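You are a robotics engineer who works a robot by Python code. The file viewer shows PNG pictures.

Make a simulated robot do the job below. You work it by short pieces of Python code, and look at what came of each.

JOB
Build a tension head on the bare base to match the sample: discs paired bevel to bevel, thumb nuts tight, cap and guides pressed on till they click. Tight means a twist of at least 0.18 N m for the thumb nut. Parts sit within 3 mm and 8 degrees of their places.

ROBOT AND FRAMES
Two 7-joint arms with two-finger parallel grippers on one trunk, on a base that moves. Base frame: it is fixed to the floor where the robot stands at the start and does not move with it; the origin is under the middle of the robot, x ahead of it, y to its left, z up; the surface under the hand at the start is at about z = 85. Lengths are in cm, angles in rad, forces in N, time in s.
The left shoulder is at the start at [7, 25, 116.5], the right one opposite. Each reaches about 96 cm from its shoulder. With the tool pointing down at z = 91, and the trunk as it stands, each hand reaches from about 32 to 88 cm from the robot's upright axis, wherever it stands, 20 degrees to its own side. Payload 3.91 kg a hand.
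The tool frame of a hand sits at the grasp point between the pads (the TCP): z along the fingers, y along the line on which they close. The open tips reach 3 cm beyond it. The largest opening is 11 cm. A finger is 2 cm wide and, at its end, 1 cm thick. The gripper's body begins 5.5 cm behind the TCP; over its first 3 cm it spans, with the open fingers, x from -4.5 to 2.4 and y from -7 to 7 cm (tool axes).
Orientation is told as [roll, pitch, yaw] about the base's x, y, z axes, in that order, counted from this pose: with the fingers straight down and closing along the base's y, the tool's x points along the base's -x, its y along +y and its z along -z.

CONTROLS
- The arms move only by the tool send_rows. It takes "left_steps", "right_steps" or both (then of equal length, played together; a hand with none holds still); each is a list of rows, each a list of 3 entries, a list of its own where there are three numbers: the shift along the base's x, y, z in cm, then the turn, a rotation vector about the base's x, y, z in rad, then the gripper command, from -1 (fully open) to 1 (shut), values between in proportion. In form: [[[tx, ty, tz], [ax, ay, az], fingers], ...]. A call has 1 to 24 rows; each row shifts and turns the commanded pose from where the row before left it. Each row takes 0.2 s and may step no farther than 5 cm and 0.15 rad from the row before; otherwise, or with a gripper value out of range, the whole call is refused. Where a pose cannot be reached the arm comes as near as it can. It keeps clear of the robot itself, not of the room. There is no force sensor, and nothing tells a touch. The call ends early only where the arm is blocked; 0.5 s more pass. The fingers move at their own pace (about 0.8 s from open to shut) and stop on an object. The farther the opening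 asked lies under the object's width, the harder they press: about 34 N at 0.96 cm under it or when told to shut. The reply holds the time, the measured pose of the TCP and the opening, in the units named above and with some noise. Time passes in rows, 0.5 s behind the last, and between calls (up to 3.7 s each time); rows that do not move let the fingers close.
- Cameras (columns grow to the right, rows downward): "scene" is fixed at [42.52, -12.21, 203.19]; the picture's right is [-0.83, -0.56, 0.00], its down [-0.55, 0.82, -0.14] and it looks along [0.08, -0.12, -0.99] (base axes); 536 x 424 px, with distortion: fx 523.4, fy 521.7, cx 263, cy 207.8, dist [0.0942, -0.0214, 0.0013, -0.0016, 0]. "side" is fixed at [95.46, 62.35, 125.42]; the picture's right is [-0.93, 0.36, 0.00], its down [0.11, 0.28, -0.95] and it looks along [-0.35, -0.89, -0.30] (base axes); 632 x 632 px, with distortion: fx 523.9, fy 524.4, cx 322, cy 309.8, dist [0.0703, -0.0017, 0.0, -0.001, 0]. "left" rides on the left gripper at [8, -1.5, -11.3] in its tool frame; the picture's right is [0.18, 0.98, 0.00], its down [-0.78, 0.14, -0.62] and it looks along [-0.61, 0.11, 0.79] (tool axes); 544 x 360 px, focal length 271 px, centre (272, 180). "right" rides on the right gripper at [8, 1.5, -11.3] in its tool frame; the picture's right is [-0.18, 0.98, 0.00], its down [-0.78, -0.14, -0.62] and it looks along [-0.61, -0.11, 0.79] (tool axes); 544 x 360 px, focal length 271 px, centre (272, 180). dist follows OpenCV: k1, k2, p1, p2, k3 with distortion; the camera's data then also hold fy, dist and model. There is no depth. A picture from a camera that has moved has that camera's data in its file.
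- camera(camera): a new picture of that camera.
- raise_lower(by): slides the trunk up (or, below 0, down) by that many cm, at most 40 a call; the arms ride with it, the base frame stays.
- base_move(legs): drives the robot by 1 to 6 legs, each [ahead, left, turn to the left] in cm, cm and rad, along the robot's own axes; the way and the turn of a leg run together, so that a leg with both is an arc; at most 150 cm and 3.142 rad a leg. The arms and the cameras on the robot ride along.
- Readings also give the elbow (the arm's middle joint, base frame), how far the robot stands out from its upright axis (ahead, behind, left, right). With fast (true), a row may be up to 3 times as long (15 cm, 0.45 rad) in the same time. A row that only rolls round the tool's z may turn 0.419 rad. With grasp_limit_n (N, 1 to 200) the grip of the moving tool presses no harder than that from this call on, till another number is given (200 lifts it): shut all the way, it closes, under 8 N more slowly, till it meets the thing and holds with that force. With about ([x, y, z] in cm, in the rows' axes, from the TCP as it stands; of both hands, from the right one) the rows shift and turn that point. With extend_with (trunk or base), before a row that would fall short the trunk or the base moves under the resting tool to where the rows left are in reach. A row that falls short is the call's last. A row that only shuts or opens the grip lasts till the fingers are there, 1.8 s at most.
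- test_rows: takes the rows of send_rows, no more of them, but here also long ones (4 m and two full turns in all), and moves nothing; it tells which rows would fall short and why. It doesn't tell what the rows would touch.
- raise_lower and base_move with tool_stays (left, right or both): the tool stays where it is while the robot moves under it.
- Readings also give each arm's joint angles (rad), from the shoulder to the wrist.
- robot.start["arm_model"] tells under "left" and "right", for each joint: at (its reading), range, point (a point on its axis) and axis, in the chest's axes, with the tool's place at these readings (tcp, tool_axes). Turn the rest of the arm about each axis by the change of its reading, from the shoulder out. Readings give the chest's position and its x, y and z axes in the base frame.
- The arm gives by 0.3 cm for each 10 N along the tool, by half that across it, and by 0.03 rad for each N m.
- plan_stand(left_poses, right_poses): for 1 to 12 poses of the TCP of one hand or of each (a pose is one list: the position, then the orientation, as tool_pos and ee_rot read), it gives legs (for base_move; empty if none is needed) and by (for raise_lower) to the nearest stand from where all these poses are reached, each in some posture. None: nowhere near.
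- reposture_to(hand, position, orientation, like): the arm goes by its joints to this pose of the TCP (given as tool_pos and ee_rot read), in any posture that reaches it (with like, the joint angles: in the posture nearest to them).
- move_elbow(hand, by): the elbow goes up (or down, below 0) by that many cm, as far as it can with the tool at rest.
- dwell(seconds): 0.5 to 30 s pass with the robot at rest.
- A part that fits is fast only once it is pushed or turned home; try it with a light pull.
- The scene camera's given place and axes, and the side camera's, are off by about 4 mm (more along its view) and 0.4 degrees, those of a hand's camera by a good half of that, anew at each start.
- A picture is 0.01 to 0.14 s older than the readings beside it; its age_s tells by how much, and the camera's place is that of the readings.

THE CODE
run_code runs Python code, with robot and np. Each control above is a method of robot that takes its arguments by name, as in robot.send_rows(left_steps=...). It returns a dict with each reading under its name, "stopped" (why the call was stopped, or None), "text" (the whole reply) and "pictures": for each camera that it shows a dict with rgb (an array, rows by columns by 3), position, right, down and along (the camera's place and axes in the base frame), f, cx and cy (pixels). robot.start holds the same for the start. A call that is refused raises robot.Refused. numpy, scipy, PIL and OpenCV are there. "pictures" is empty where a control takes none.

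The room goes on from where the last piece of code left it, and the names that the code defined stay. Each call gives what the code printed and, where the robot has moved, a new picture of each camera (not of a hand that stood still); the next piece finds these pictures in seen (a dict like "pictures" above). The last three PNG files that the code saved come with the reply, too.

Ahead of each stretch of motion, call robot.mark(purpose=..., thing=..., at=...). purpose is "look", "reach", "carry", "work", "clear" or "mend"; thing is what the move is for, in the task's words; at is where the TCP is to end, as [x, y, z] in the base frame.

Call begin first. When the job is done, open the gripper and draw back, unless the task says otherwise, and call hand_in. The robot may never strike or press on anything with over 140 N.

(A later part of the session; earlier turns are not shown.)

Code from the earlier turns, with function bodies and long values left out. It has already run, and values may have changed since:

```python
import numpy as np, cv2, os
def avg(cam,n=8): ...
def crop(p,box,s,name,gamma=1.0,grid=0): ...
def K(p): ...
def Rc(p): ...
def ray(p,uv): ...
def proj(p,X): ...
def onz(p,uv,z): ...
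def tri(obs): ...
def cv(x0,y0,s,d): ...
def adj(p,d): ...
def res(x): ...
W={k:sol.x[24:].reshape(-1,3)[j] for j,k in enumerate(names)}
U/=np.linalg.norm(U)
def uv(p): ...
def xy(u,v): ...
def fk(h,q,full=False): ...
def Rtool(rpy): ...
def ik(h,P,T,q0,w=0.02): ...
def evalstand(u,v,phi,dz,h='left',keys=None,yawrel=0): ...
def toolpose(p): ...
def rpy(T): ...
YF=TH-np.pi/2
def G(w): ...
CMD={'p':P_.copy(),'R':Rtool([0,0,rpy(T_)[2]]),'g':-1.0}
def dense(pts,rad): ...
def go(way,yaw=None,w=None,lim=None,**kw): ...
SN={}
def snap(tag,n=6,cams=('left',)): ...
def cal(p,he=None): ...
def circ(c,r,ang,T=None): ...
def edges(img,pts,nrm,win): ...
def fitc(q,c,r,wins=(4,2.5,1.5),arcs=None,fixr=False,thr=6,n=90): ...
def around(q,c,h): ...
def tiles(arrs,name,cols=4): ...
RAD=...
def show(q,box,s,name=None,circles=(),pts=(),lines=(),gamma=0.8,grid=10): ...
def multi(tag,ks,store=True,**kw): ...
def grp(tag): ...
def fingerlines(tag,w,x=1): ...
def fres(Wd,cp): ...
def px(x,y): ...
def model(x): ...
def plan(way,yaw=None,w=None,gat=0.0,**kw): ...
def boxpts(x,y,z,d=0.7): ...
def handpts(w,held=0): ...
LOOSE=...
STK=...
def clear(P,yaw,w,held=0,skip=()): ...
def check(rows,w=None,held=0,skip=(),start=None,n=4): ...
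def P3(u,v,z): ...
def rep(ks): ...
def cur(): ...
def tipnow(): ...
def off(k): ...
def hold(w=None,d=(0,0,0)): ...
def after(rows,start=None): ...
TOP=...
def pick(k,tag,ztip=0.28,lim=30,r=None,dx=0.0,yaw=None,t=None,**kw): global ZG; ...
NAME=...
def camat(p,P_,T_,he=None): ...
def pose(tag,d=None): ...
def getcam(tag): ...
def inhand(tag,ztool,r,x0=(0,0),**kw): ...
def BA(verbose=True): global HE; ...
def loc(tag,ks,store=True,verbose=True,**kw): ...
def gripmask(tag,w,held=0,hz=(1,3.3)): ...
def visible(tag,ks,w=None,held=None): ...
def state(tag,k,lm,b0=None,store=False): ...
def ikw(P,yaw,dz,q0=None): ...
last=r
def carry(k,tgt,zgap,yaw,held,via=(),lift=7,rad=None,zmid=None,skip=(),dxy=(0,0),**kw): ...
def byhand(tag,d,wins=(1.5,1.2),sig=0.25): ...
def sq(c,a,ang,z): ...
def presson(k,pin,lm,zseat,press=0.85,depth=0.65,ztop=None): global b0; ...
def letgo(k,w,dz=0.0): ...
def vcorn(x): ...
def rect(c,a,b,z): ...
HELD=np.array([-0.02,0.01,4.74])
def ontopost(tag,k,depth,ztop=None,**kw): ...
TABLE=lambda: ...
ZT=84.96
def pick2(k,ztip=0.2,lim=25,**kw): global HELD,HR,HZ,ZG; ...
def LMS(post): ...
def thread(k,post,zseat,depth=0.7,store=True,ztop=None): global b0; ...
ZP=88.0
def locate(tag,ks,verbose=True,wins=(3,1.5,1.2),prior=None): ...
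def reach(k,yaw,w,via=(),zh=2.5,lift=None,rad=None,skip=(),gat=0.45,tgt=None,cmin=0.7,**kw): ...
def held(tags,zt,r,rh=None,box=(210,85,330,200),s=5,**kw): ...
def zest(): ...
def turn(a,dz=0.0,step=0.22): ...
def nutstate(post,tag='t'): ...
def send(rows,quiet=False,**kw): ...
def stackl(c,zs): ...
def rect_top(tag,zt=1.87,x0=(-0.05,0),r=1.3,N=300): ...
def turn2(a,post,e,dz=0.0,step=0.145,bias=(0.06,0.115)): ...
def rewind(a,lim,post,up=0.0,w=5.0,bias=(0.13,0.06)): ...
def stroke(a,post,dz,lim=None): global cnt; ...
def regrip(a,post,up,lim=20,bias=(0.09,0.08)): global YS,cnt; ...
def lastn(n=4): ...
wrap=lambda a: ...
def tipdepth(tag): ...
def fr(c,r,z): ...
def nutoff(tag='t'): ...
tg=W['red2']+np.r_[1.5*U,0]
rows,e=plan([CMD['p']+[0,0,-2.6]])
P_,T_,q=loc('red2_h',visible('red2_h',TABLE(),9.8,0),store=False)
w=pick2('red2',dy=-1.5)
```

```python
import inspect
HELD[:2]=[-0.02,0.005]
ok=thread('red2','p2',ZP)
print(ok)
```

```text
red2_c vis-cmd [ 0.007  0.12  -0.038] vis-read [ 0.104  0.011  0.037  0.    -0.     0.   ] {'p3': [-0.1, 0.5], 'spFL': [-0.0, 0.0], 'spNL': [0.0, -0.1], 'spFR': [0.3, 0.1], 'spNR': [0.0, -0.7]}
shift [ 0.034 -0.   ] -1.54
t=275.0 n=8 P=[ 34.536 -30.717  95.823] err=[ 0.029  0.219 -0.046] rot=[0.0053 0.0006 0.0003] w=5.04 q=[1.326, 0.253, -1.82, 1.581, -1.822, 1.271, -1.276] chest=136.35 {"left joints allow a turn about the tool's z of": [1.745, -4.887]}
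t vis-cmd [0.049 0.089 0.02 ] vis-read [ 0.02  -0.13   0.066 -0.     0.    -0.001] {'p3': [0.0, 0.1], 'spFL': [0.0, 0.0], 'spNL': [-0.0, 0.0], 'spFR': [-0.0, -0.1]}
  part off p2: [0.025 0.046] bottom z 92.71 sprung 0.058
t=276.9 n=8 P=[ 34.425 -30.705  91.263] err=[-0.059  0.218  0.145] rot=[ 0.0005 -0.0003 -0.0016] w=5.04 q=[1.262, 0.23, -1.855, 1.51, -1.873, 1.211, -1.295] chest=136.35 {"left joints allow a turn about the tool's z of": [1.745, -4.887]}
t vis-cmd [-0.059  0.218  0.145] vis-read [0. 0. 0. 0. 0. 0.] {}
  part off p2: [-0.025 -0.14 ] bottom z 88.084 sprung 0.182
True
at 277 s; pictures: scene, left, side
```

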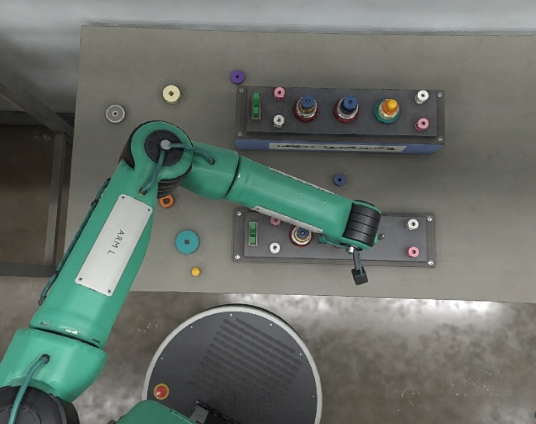

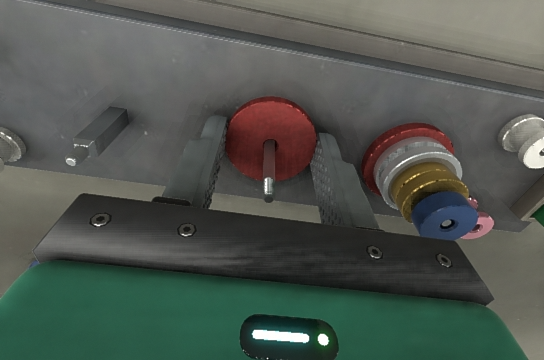

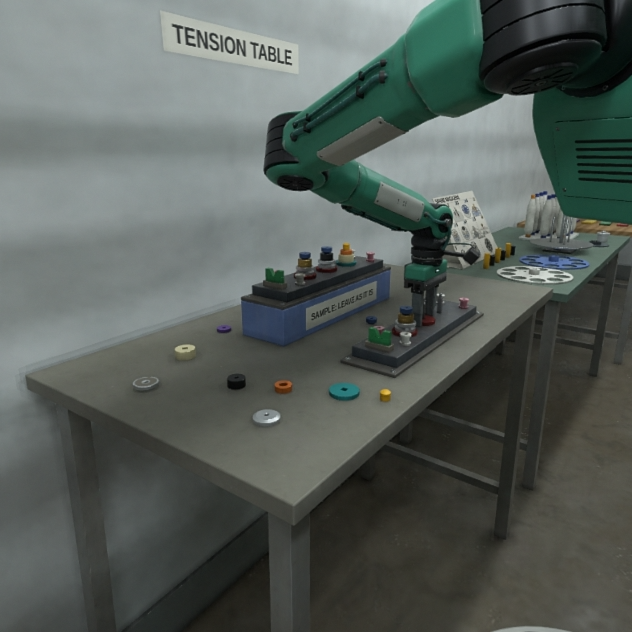

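```python
for k in ['discU1','discU2','discD1','discD2','black','nut2','nut1','teal','cream','orange','cap']:
    print(k,RAD.get(k),TOP.get(k),NAME.get(k),uv(W[k]).round(2))
print(LOOSE)
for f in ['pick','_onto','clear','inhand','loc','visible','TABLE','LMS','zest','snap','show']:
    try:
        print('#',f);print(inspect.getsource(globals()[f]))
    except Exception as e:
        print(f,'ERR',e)
```

```text
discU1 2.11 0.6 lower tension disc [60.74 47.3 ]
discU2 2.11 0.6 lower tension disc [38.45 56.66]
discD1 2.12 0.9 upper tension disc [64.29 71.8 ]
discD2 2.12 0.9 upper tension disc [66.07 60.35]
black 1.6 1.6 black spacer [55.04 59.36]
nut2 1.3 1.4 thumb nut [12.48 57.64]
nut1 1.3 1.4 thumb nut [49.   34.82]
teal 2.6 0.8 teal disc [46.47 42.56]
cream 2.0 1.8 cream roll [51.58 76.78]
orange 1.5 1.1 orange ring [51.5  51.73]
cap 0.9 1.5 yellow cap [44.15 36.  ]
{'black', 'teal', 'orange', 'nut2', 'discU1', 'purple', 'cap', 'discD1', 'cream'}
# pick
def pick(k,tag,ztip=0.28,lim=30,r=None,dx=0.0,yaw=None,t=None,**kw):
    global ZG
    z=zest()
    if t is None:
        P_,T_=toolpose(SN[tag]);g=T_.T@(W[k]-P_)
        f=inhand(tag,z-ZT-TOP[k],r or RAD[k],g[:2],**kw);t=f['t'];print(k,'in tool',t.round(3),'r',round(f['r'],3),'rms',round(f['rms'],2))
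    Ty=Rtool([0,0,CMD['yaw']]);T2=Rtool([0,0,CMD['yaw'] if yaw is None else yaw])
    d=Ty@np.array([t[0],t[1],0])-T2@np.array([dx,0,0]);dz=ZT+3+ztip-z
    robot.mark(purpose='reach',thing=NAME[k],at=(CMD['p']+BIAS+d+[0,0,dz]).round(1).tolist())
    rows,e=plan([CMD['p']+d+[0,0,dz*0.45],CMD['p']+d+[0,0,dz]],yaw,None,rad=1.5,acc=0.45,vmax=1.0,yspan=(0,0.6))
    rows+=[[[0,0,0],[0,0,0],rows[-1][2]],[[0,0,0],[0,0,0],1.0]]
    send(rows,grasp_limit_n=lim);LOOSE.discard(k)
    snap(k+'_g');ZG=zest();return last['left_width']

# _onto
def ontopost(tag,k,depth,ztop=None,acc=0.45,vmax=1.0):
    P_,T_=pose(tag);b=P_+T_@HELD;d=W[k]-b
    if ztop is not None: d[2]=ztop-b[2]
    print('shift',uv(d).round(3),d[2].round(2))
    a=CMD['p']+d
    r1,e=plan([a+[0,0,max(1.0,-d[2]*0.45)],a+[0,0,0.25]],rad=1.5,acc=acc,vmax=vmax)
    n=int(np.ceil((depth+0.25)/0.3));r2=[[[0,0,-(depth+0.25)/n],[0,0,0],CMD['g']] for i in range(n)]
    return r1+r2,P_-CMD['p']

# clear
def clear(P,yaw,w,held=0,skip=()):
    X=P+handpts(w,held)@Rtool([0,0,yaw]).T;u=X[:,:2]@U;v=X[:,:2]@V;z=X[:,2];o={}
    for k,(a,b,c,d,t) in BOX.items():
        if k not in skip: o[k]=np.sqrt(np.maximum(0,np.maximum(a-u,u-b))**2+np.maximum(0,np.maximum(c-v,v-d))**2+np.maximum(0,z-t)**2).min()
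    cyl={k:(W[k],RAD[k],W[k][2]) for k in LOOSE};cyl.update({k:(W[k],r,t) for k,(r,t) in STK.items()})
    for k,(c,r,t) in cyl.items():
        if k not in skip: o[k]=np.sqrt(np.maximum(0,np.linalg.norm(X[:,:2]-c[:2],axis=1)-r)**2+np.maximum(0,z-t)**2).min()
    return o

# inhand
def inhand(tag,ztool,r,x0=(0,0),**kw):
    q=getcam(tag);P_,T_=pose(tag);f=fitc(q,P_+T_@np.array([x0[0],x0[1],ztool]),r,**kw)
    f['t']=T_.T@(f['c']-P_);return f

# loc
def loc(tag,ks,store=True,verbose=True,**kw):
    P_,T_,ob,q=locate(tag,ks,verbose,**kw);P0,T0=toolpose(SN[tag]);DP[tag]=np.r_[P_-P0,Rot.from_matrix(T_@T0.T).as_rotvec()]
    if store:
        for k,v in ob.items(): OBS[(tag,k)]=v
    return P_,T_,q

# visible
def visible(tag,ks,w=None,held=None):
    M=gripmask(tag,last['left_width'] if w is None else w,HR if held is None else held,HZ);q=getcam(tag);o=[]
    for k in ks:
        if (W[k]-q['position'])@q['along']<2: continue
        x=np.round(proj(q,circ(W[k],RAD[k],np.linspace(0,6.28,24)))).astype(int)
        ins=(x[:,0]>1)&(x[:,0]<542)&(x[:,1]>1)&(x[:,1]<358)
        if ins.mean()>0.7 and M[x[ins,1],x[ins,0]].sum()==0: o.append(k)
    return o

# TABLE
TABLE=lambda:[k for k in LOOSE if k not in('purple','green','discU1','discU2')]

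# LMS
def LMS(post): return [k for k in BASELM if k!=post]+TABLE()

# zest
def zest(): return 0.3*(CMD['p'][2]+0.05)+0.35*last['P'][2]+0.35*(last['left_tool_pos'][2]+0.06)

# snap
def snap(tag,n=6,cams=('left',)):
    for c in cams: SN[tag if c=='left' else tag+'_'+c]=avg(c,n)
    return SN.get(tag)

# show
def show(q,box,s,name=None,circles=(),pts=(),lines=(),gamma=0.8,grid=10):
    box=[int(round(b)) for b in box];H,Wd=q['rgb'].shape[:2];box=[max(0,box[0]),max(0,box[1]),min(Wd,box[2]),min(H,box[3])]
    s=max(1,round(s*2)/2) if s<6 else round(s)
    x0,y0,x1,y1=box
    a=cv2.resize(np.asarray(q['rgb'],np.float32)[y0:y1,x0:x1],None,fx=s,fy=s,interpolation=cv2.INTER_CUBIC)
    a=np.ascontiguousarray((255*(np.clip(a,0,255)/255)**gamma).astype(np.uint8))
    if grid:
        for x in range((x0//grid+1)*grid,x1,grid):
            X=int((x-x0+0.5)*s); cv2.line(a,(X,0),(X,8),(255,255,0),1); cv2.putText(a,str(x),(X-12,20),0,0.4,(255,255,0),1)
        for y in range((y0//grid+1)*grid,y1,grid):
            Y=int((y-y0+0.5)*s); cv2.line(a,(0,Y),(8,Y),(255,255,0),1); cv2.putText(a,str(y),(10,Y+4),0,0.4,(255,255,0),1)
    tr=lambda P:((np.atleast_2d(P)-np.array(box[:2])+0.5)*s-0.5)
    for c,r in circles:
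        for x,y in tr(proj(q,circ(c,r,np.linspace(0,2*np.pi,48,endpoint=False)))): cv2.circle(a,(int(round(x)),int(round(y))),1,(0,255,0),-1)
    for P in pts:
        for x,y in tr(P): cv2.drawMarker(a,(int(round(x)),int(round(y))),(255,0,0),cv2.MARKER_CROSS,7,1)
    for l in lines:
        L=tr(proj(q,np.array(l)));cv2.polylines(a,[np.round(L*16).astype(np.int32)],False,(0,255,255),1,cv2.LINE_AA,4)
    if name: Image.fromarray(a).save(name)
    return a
at 277 s; pictures: none, as the robot has not moved
```

```python
letgo('red2',6.4)
STK['p2']=(2.6,88.85);W['p2t']=W['p2'].copy();STK['p2t']=(0.3,93.5)
HR=0
ok=reach('discU1',YF,7.0,lift=8.5,skip=['p2','plate'])
print(ok)
```

```text
t=277.5 n=1 P=[ 34.586 -30.674  91.128] err=[0.103 0.249 0.009] rot=[ 0.0028 -0.0005 -0.0018] w=6.35 q=[1.26, 0.23, -1.857, 1.51, -1.874, 1.211, -1.295] chest=136.35 {"left joints allow a turn about the tool's z of": [1.745, -4.887]}
clearance [('p1', 0.8), ('p1t', 1.6), ('vguide', 2.3), ('p2t', 2.4)]
18 every row is in reach
t=282.2 n=18 P=[76.641 -7.44  90.748] err=[0.079 0.161 0.028] rot=[ 0.0006  0.0016 -0.0022] w=6.95 q=[1.318, 1.408, -2.147, 2.105, -2.117, 0.913, -1.772] chest=136.32 {"left joints allow a turn about the tool's z of": [1.222, -4.712]}
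True
at 282 s; pictures: scene, left, side
```

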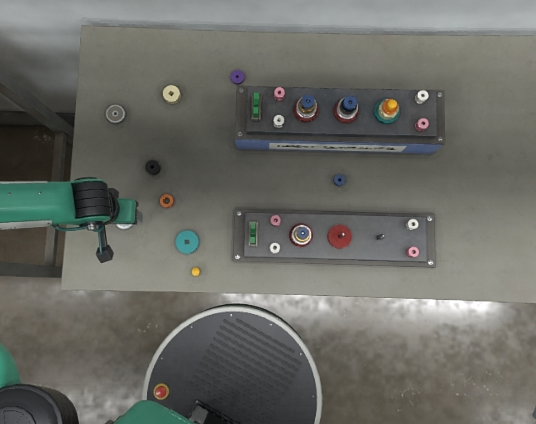

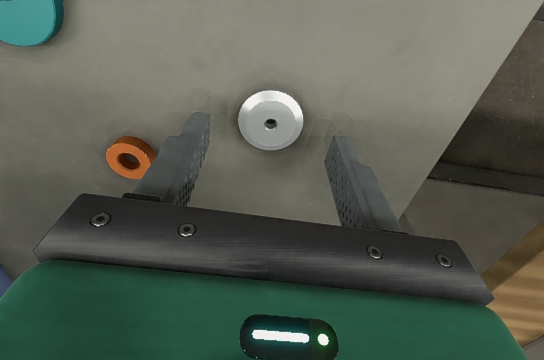

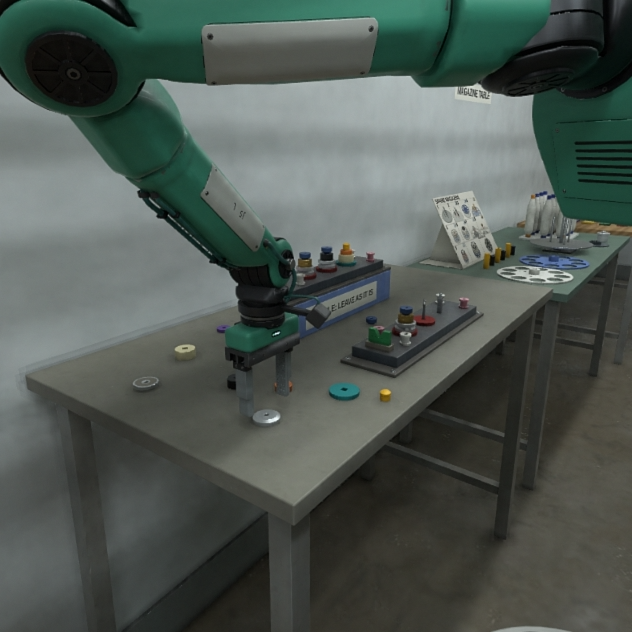

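```python
tag='discU1_h';z=zest();P_,T_=toolpose(SN[tag]);g=T_.T@(W['discU1']-P_)
f=inhand(tag,z-ZT-0.6,2.11,g[:2],wins=(2.5,1.5));print(g,f['t'],f['r'],f['rms'])
show(getcam(tag),(220,75,320,165),8,'a.png',[(f['c'],f['r'])])
print(visible(tag,TABLE(),last['left_width'],0))
```

```text
[-0.02382536 -0.03562322  5.18837527] [ 0.04539175 -0.01497372  5.17107087] 2.1115370775474465 0.08995747474924429
[]
at 282 s; pictures: a.png
```

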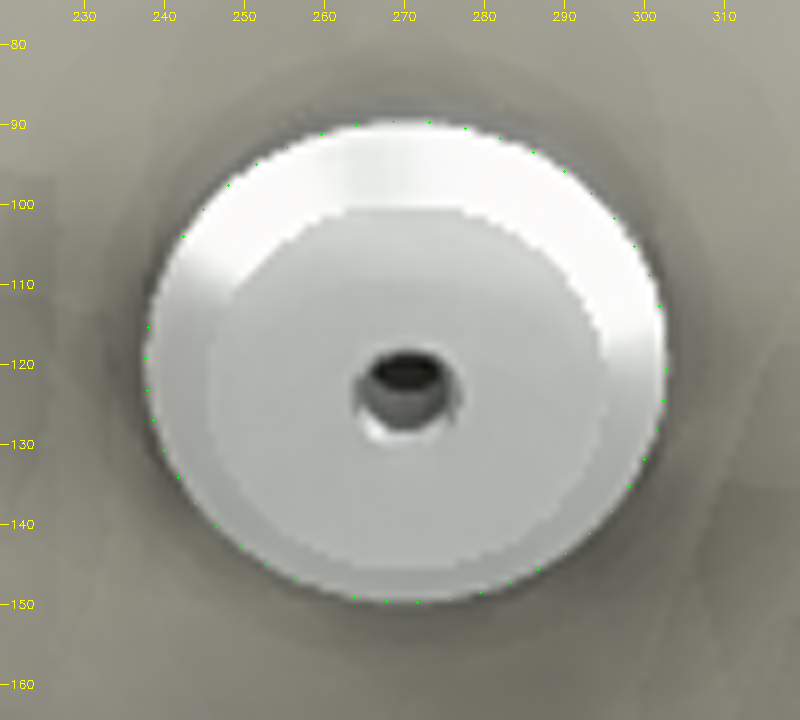

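```python
w=pick2('discU1',0.15)
if 3.9<w<4.4:
    ok=carry('discU1','p2',1.6,YF,2.11,lift=9,via=[P3(40,45.5,100.3)],zmid=100.3,skip=['p2t'])
    if ok: o=held(['discU1_g','discU1_c'],HELD[2]-0.6,2.11)
```

```text
target not fully visible
discU1_h vis-cmd [0.079 0.161 0.028] vis-read [0. 0. 0. 0. 0. 0.] {}
discU1 in tool [ 0.041 -0.014  5.18 ] r 2.113 z 90.74 90.731
t=285.0 n=7 P=[76.617 -7.539 88.14 ] err=[0.09  0.034 0.05 ] rot=[0.0011 0.0052 0.0002] w=4.05 q=[1.267, 1.358, -2.155, 2.051, -2.143, 0.859, -1.742] chest=136.32 {"left joints allow a turn about the tool's z of": [1.222, -4.712]}
ZG 88.11633417432316 w 4.05
clearance [('p1t', 3.5), ('orange', 4.7), ('p3', 5.1), ('vguide', 5.2)]
17 every row is in reach
t=289.3 n=17 P=[ 34.668 -30.758  98.26 ] err=[0.19  0.197 0.171] rot=[ 0.0026  0.0055 -0.0018] w=4.05 q=[1.365, 0.265, -1.81, 1.618, -1.789, 1.292, -1.265] chest=136.28 {"left joints allow a turn about the tool's z of": [1.745, -4.887]}
discU1_g [(array([ 0.04 , -0.005,  2.557]), 2.107, 0.12)]
discU1_c [(array([ 0.04 , -0.003,  2.556]), 2.102, 0.13)]
at 289 s; pictures: scene, left, side, a.png
```

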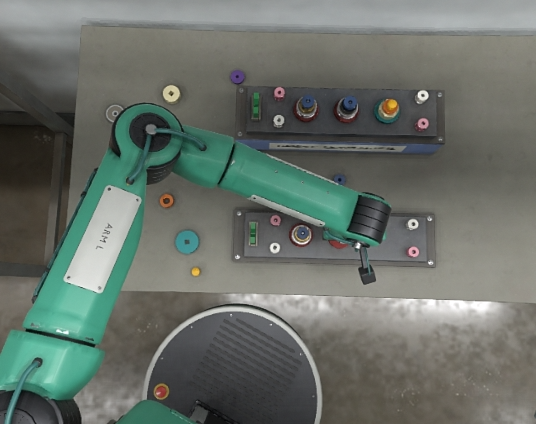

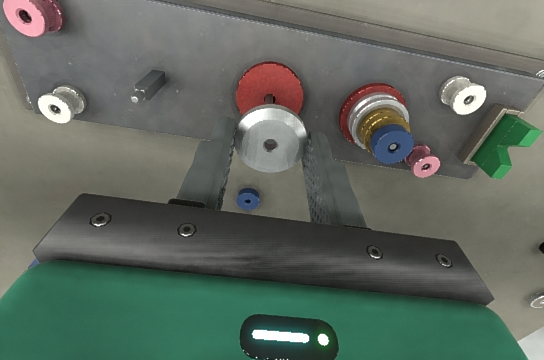

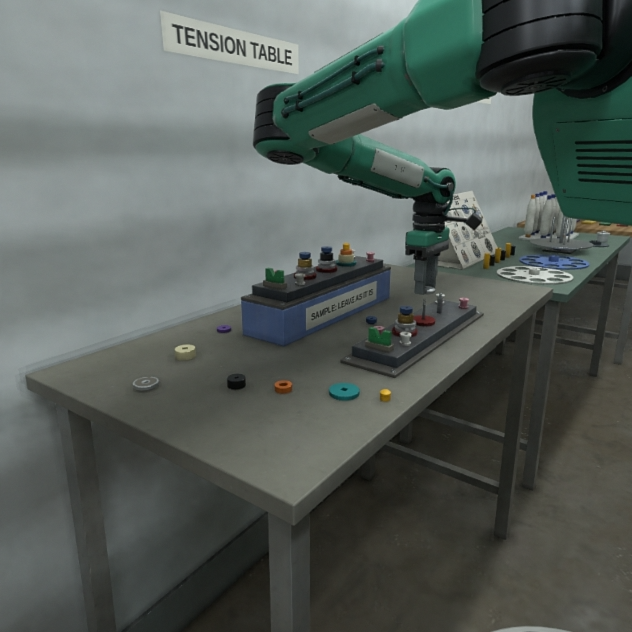

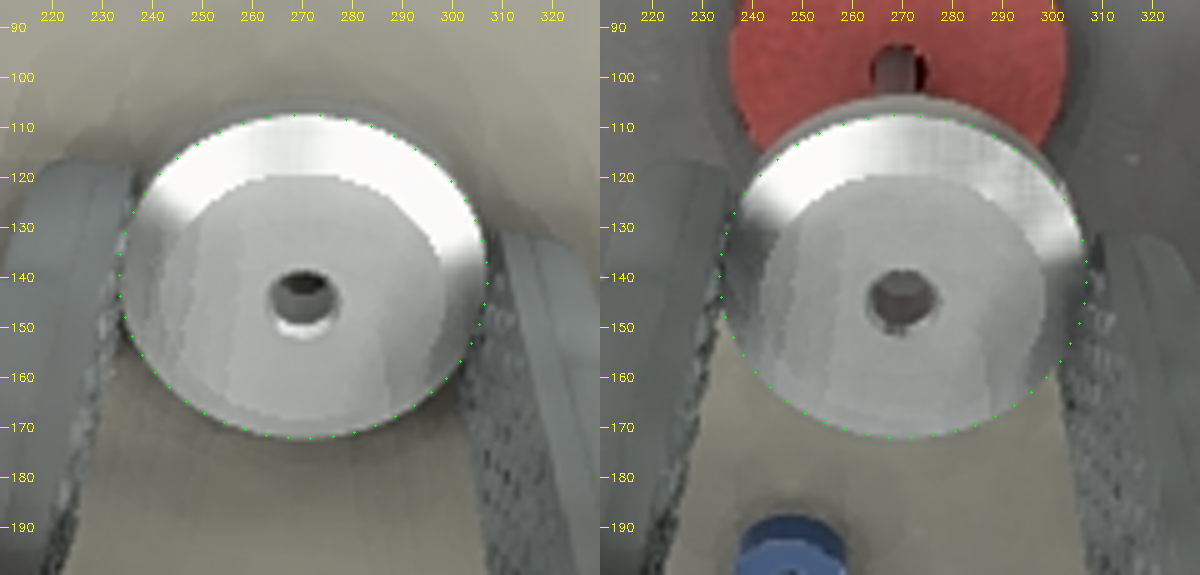

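```python
HELD[:2]=[0.04,-0.003]
ok=thread('discU1','p2',ZP+0.8)
print(ok)
```

```text
discU1_c vis-cmd [0.138 0.24  0.058] vis-read [-0.052  0.043 -0.113 -0.    -0.    -0.001] {'spFL': [0.0, 0.1], 'spNL': [-0.1, -0.1], 'spFR': [0.3, 0.2], 'spNR': [-0.1, -0.3], 'nut2': [-0.1, 0.0]}
shift [-0.13   0.108] -1.64
t=291.2 n=8 P=[ 34.485 -30.971  95.81 ] err=[0.059 0.145 0.059] rot=[ 0.0021  0.0067 -0.0003] w=4.05 q=[1.332, 0.251, -1.827, 1.574, -1.81, 1.264, -1.283] chest=136.21 {"left joints allow a turn about the tool's z of": [1.745, -4.887]}
t vis-cmd [0.139 0.156 0.05 ] vis-read [ 0.08   0.011 -0.009  0.001 -0.001 -0.   ] {'p3': [-0.1, 0.0], 'spFL': [0.1, 0.1], 'spNL': [-0.0, -0.0], 'spFR': [0.1, -0.1]}
  part off p2: [-0.041  0.068] bottom z 92.645 sprung -0.008
t=292.8 n=7 P=[ 34.617 -30.788  91.915] err=[0.193 0.288 0.05 ] rot=[-0.0003  0.0056 -0.0005] w=4.07 q=[1.278, 0.234, -1.855, 1.518, -1.855, 1.215, -1.295] chest=136.21 {"left joints allow a turn about the tool's z of": [1.745, -4.887]}
t vis-cmd [0.173 0.199 0.081] vis-read [-0.02  -0.09   0.032 -0.    -0.    -0.   ] {'p3': [-0.0, -0.0], 'spFL': [-0.0, 0.0]}
  part off p2: [0.019 0.019] bottom z 88.791 sprung 0.023
True
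at 293 s; pictures: scene, left, side
```

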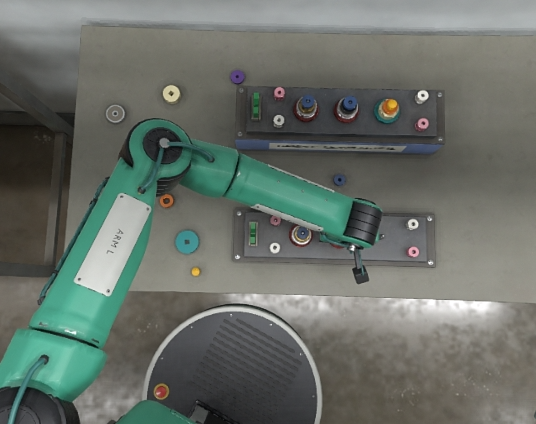

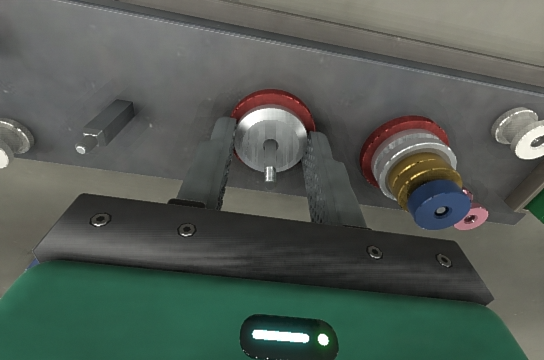

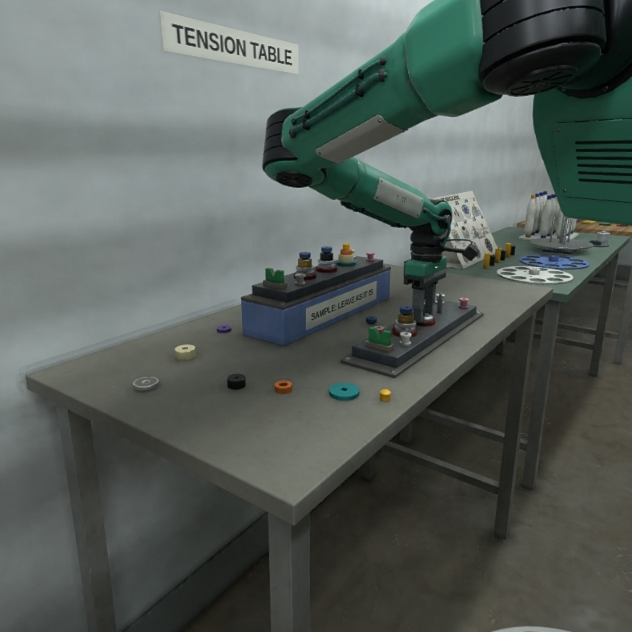

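```python
letgo('discU1',5.6)
STK['p2']=(2.6,89.75)
HR=0
ok=reach('discD1',YF,7.0,lift=8.0,via=[P3(45,54,99.5)],skip=['p2','plate'])
print(ok)
if ok:
    tag='discD1_h';z=zest();P_,T_=toolpose(SN[tag]);g=T_.T@(W['discD1']-P_)
    f=inhand(tag,z-ZT-0.9,2.12,g[:2],wins=(2.5,1.5));print(g,f['t'],f['r'],f['rms'])
    show(getcam(tag),(220,75,320,165),6,'a.png',[(f['c'],f['r'])])
```

```text
t=293.4 n=1 P=[ 34.464 -30.849  91.858] err=[ 0.039  0.227 -0.007] rot=[ 0.0015  0.0042 -0.0004] w=5.58 q=[1.278, 0.232, -1.857, 1.517, -1.855, 1.215, -1.295] chest=136.33 {"left joints allow a turn about the tool's z of": [1.745, -4.887]}
clearance [('p1', 1.4), ('discD1', 2.3), ('p2t', 2.3), ('p1t', 2.4)]
20 every row is in reach
t=298.6 n=20 P=[ 92.852 -26.192  90.786] err=[0.185 0.204 0.066] rot=[-0.0036  0.0049 -0.0019] w=6.95 q=[1.283, 1.164, -1.904, 1.34, -1.545, 0.963, -2.485] chest=136.7 {"left joints allow a turn about the tool's z of": [0.524, -5.411]}
True
[-0.01993692 -0.12721767  4.93880577] [ 0.01275996 -0.15271935  4.93329105] 2.0946038456000173 0.10052881116741894
at 299 s; pictures: scene, left, side, a.png
```

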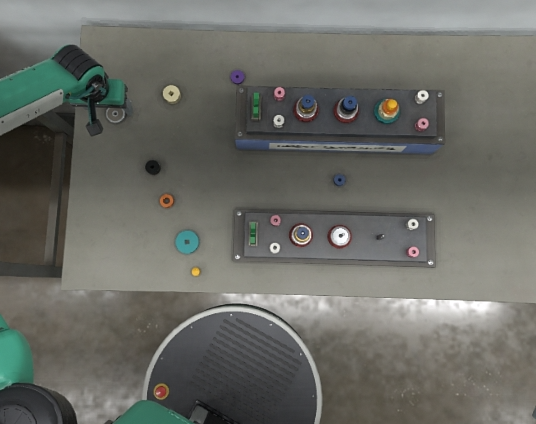

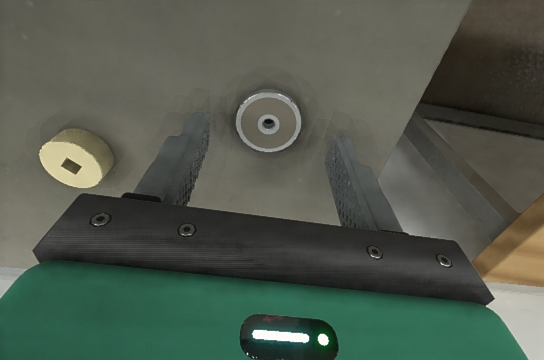

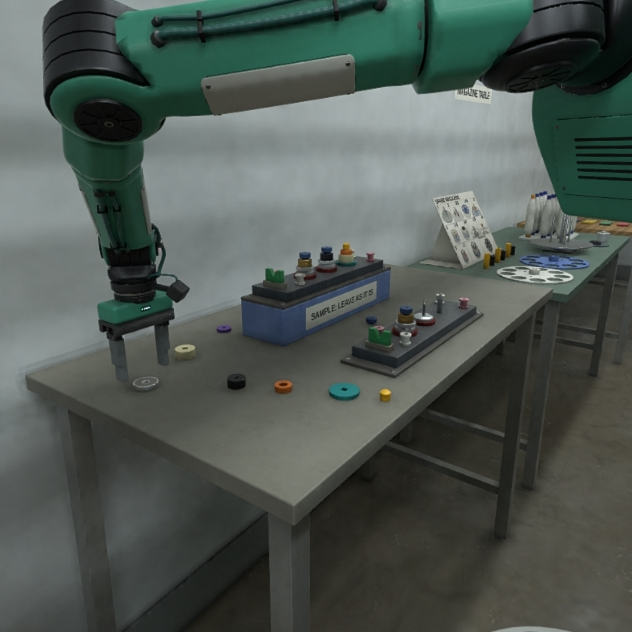

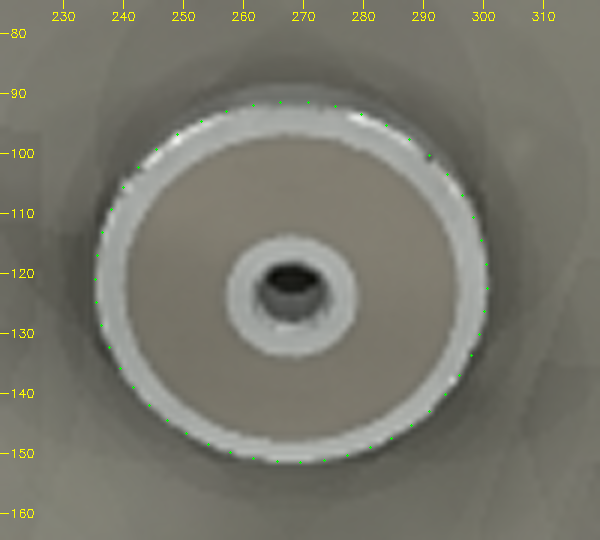

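```python
w=pick2('discD1',0.2)
if 3.9<w<4.4:
    ok=carry('discD1','p2',1.6,YF,2.12,lift=9,via=[P3(45,54,100.3)],zmid=100.3,skip=['p2t'])
    if ok: o=held(['discD1_g','discD1_c'],HELD[2]-0.9,2.11)
```

```text
discD1_h vis-cmd [0.215 0.196 0.07 ] vis-read [ 0.031 -0.008  0.004  0.    -0.    -0.   ] {'discD1': [0.0, 0.1], 'cream': [-0.0, -0.1]}
discD1 in tool [ 0.014 -0.153  4.932] r 2.094 z 90.792 90.793
t=301.7 n=7 P=[ 92.719 -26.29   88.128] err=[0.188 0.176 0.04 ] rot=[-0.0029  0.0022 -0.0013] w=4.03 q=[1.23, 1.124, -1.901, 1.286, -1.534, 0.916, -2.498] chest=136.7 {"left joints allow a turn about the tool's z of": [0.524, -5.411]}
ZG 88.16688876830429 w 4.03
clearance [('p1t', 3.5), ('p3', 5.1), ('p2', 5.2), ('p1', 5.3)]
20 every row is in reach
t=306.7 n=20 P=[ 34.426 -30.97   98.007] err=[-0.052 -0.016 -0.133] rot=[-0.0012  0.0027 -0.0022] w=4.03 q=[1.358, 0.264, -1.81, 1.609, -1.798, 1.288, -1.271] chest=136.56 {"left joints allow a turn about the tool's z of": [1.745, -4.887]}
discD1_g [(array([ 0.062, -0.002,  2.307]), 2.094, 0.16)]
discD1_c [(array([ 0.057, -0.014,  2.307]), 2.086, 0.32)]
at 307 s; pictures: scene, left, side, a.png
```

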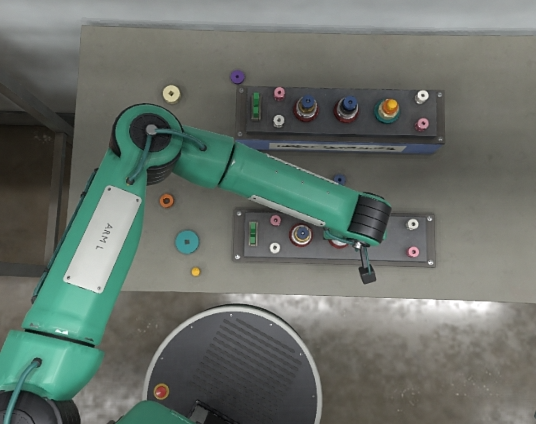

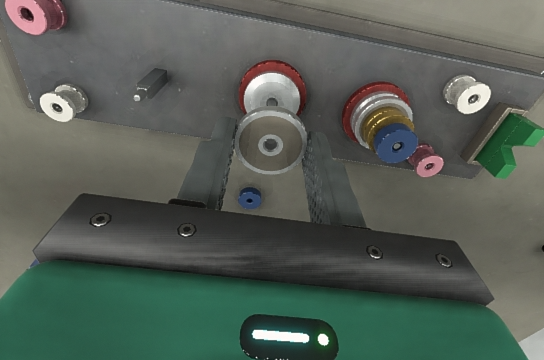

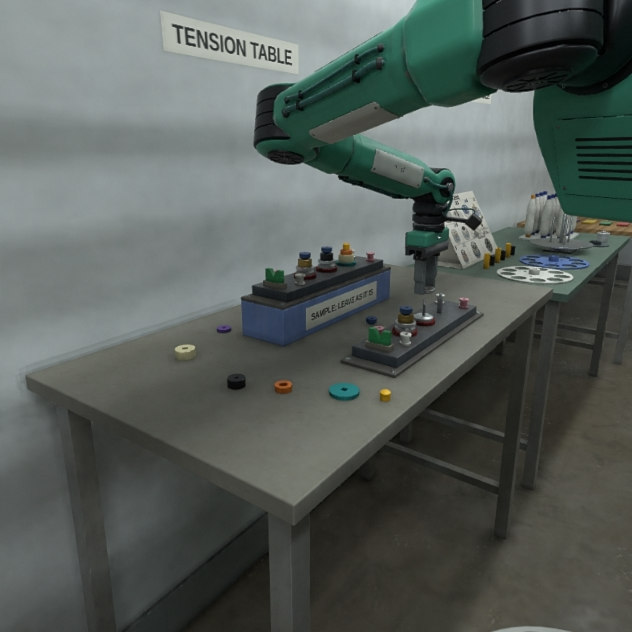

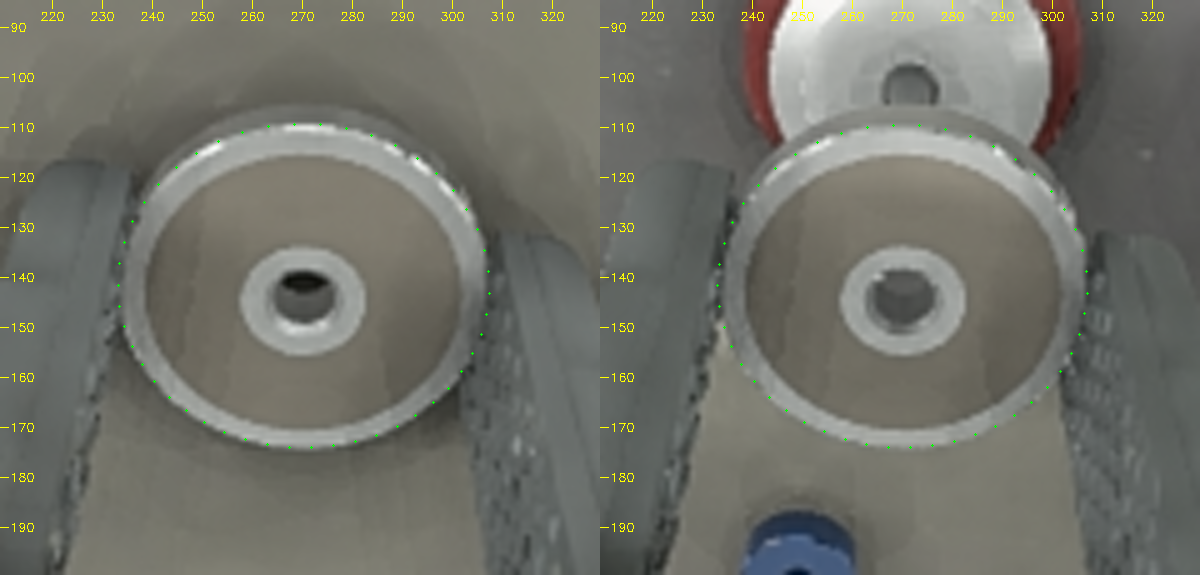

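```python
HELD[:2]=[0.055,-0.005]
ok=thread('discD1','p2',ZP+1.7)
print(ok)
```

```text
discD1_c vis-cmd [ 0.079  0.046 -0.057] vis-read [ 0.131  0.061  0.076  0.001 -0.001  0.   ] {'p3': [-0.1, 0.3], 'spFL': [-0.0, 0.1], 'spNL': [0.0, -0.1], 'spFR': [0.3, 0.1], 'spNR': [0.0, -0.4]}
shift [ 0.035 -0.017] -1.52
t=308.8 n=8 P=[ 34.749 -30.733  95.95 ] err=[0.251 0.188 0.034] rot=[-0.0024  0.0008 -0.    ] w=4.03 q=[1.328, 0.258, -1.826, 1.585, -1.824, 1.26, -1.276] chest=136.56 {"left joints allow a turn about the tool's z of": [1.745, -4.887]}
t vis-cmd [0.152 0.122 0.02 ] vis-read [-0.099 -0.066 -0.014  0.     0.    -0.001] {'spFL': [-0.1, 0.0], 'spNL': [0.0, 0.1], 'spFR': [-0.0, -0.1]}
  part off p2: [ 0.096 -0.019] bottom z 92.729 sprung 0.077
t=310.2 n=6 P=[ 34.577 -30.746  92.95 ] err=[0.115 0.21  0.104] rot=[-0.002   0.0009 -0.0009] w=4.03 q=[1.286, 0.243, -1.847, 1.539, -1.857, 1.223, -1.288] chest=136.56 {"left joints allow a turn about the tool's z of": [1.745, -4.887]}
t vis-cmd [0.125 0.15  0.108] vis-read [ 0.01  -0.06   0.004 -0.     0.     0.   ] {'p3': [-0.0, 0.1], 'spFL': [0.1, -0.1], 'spNL': [-0.0, 0.1]}
  part off p2: [ 0.04  -0.048] bottom z 89.747 sprung 0.164
True
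at 310 s; pictures: scene, left, side
```

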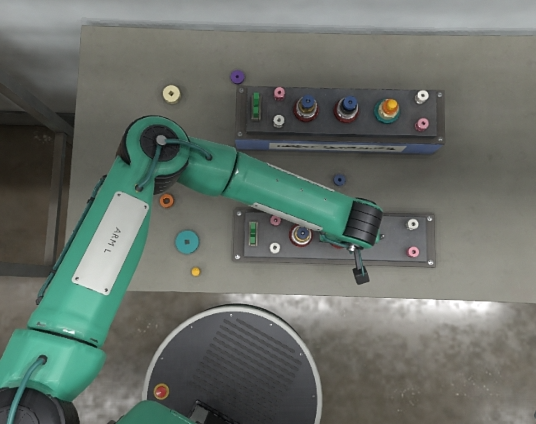

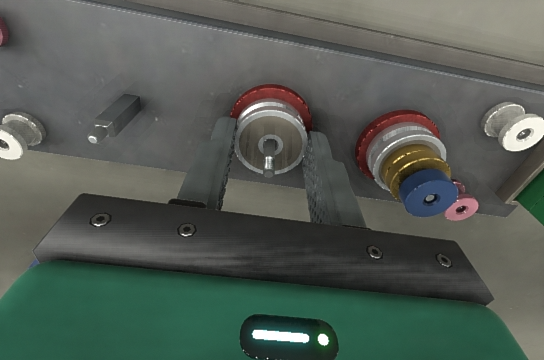

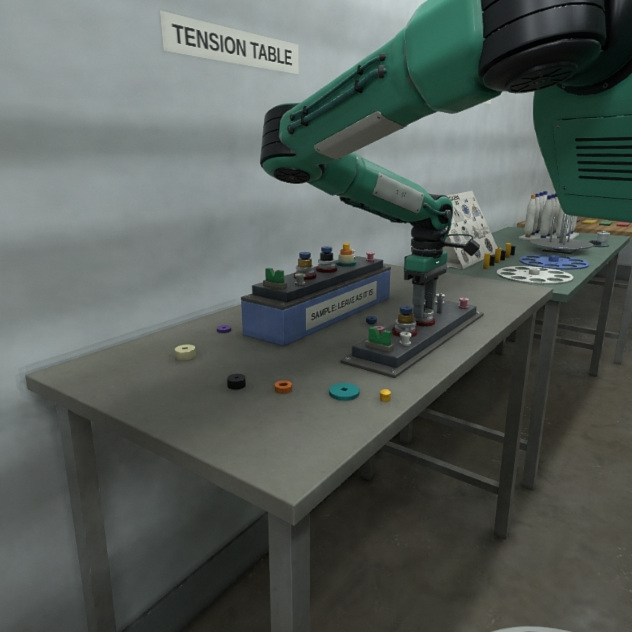

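```python
letgo('discD1',5.6)
STK['p2']=(2.6,90.65)
HR=0
ok=reach('black',YF,6.0,lift=7.0,via=[P3(43,53,99.5)],skip=['p2','plate'])
print(ok)
if ok:
    tag='black_h';z=zest();P_,T_=toolpose(SN[tag]);g=T_.T@(W['black']-P_)
    f=inhand(tag,z-ZT-1.6,1.6,g[:2],wins=(2.5,1.5));print(g,f['t'],f['r'],f['rms'])
    show(getcam(tag),(220,75,320,165),6,'a.png',[(f['c'],f['r'])],gamma=0.5)
```

```text
t=310.7 n=1 P=[ 34.566 -30.673  92.946] err=[0.103 0.282 0.1  ] rot=[ 0.0059  0.0016 -0.0013] w=5.64 q=[1.286, 0.239, -1.848, 1.532, -1.85, 1.23, -1.292] chest=136.56 {"left joints allow a turn about the tool's z of": [1.745, -4.887]}
clearance [('black', 1.7), ('p1', 1.8), ('p1t', 2.3), ('p2t', 2.4)]
17 every row is in reach
t=315.3 n=17 P=[ 78.229 -20.562  90.669] err=[ 0.027  0.274 -0.051] rot=[-0.0006  0.0013 -0.0006] w=6.04 q=[1.318, 1.185, -1.993, 1.791, -1.85, 0.958, -1.958] chest=136.45 {"left joints allow a turn about the tool's z of": [1.047, -4.887]}
True
[-0.14423044 -0.04668458  4.12171604] [-0.1679338  -0.04482337  4.1606034 ] 1.5928792629300916 0.2548498865191389
at 315 s; pictures: scene, left, side, a.png
```

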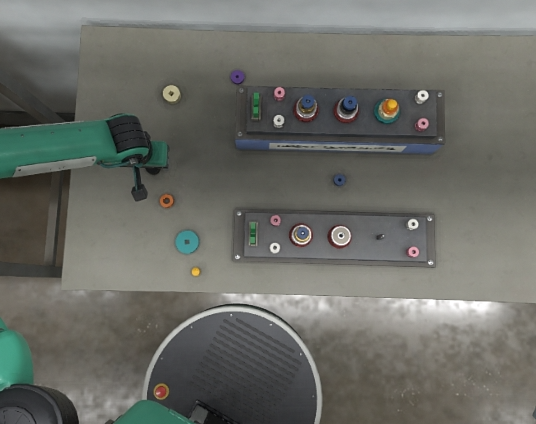

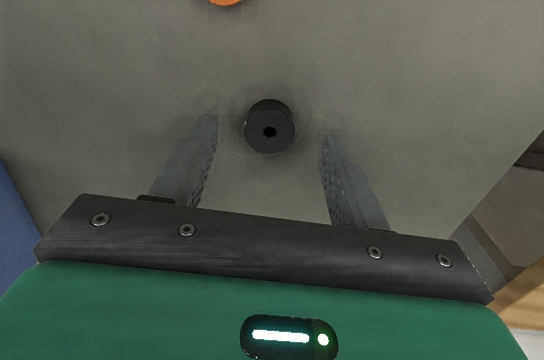

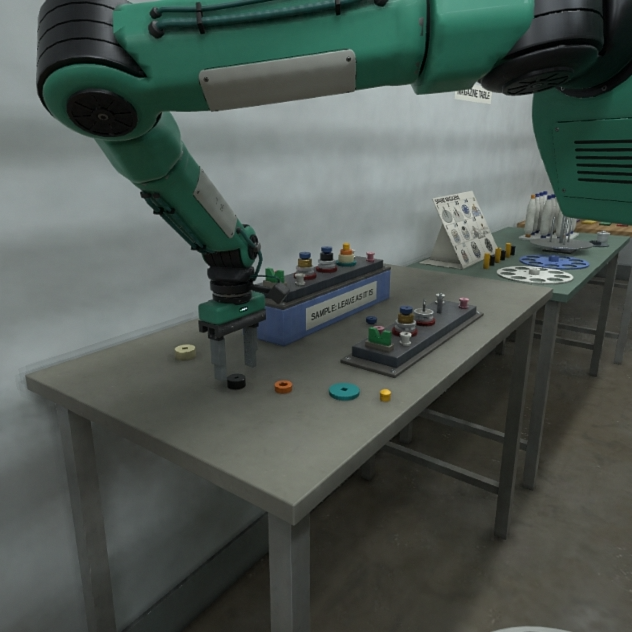

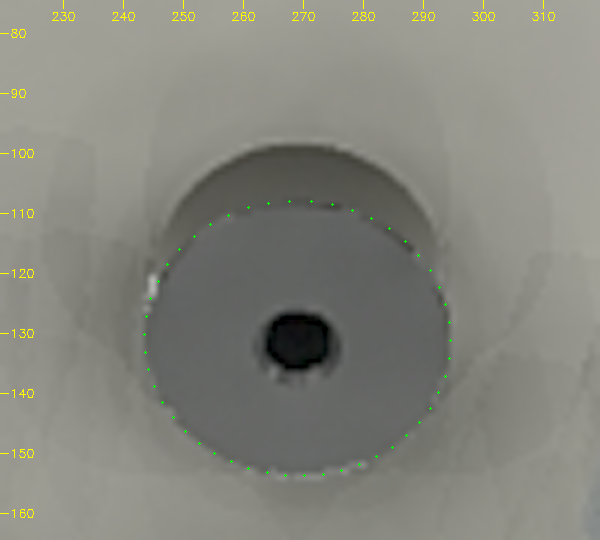

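```python
w=pick2('black',0.35)
if 2.9<w<3.4:
    ok=carry('black','p2',1.6,YF,1.6,lift=9,via=[P3(43,53,100.3)],zmid=100.3,skip=['p2t'])
    if ok: o=held(['black_g','black_c'],HELD[2]-1.6,1.6)
```

```text
black_h vis-cmd [ 0.028  0.276 -0.051] vis-read [ 0.001  0.002 -0.     0.    -0.     0.   ] {'black': [0.0, -0.0]}
black in tool [-0.154 -0.047  4.135] r 1.59 z 90.695 90.721
t=317.7 n=7 P=[ 78.238 -20.914  88.423] err=[-0.007  0.078  0.088] rot=[ 0.0005  0.006  -0.0013] w=3.07 q=[1.278, 1.148, -1.995, 1.737, -1.85, 0.92, -1.965] chest=136.45 {"left joints allow a turn about the tool's z of": [1.047, -5.061]}
ZG 88.35864054746375 w 3.07
clearance [('p1t', 3.5), ('p2', 4.5), ('orange', 5.4), ('vguide', 5.4)]
16 every row is in reach
t=321.9 n=16 P=[ 34.544 -30.707  98.517] err=[0.066 0.247 0.186] rot=[ 0.0029  0.0059 -0.0008] w=3.06 q=[1.374, 0.265, -1.812, 1.62, -1.782, 1.29, -1.267] chest=136.15 {"left joints allow a turn about the tool's z of": [1.745, -4.712]}
black_g [(array([ 0.235, -0.01 ,  1.8  ]), 1.579, 0.17)]
black_c [(array([ 0.232, -0.007,  1.799]), 1.578, 0.13)]
at 322 s; pictures: scene, left, side, a.png
```

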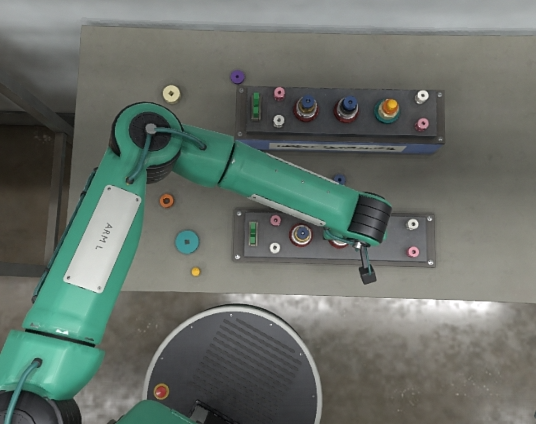

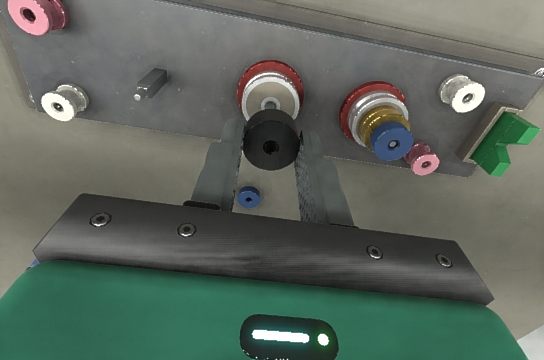

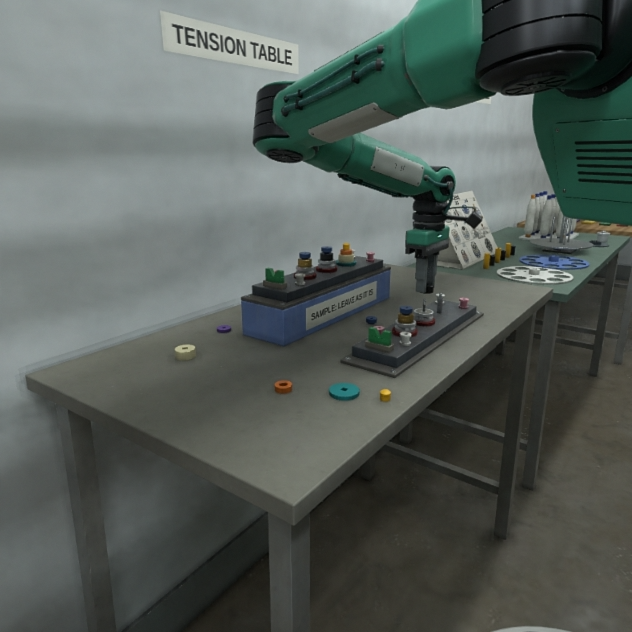

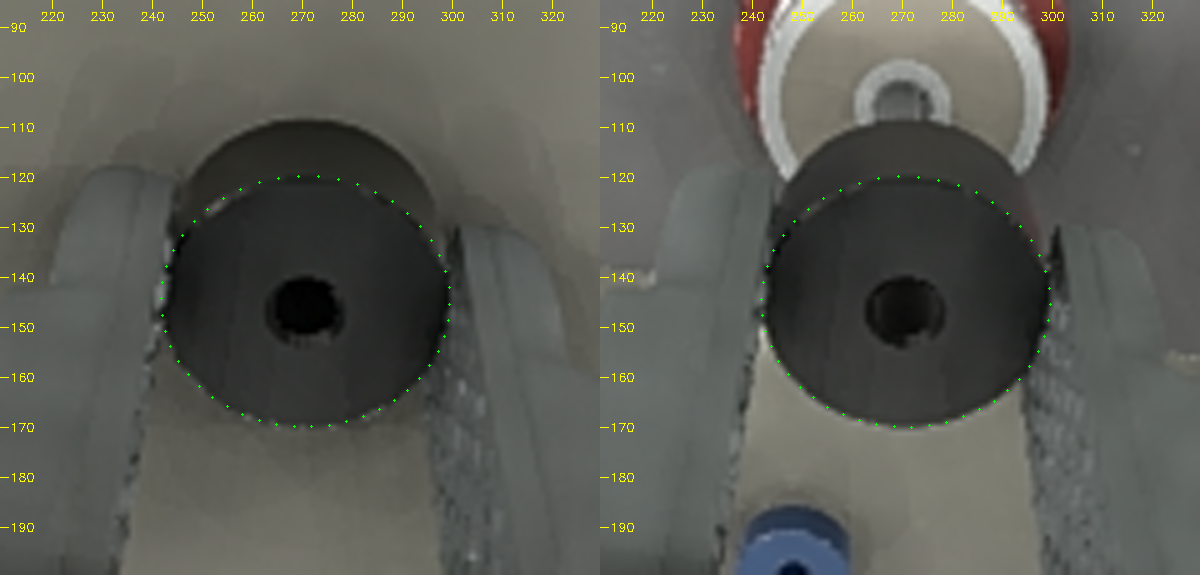

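```python
HELD[:2]=[0.232,-0.008]
ok=thread('black','p2',ZP+2.6)
print(ok)
```

```text
black_c vis-cmd [0.112 0.165 0.102] vis-read [ 0.046 -0.083 -0.084 -0.     0.    -0.001] {'p3': [-0.0, 0.2], 'spFL': [0.1, -0.0], 'spNL': [-0.2, 0.1], 'spFR': [0.2, 0.1], 'spNR': [-0.0, -0.4]}
shift [-0.064  0.253] -1.68
t=323.9 n=8 P=[ 34.734 -31.042  95.991] err=[0.175 0.161 0.044] rot=[-0.0014  0.0072 -0.001 ] w=3.06 q=[1.339, 0.257, -1.829, 1.58, -1.805, 1.26, -1.285] chest=136.15 {"left joints allow a turn about the tool's z of": [1.745, -4.887]}
t vis-cmd [0.183 0.185 0.09 ] vis-read [ 0.008  0.025  0.047  0.    -0.001 -0.001] {'spFL': [0.0, 0.2], 'spNL': [-0.0, -0.0], 'spFR': [0.0, -0.1]}
  part off p2: [0.06  0.016] bottom z 92.641 sprung -0.012
t=325.2 n=5 P=[ 34.574 -30.911  94.024] err=[0.045 0.302 0.157] rot=[ 0.0019  0.0074 -0.0012] w=3.06 q=[1.311, 0.244, -1.845, 1.546, -1.826, 1.237, -1.293] chest=136.16 {"left joints allow a turn about the tool's z of": [1.745, -4.887]}
t vis-cmd [0.148 0.17  0.121] vis-read [ 0.103 -0.132 -0.036  0.    -0.     0.   ] {'p3': [-0.1, 0.1], 'spFL': [-0.1, -0.0], 'spNL': [0.0, 0.0], 'spFR': [0.1, -0.0]}
  part off p2: [0.002 0.001] bottom z 90.591 sprung 0.019
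True
at 325 s; pictures: scene, left, side
```

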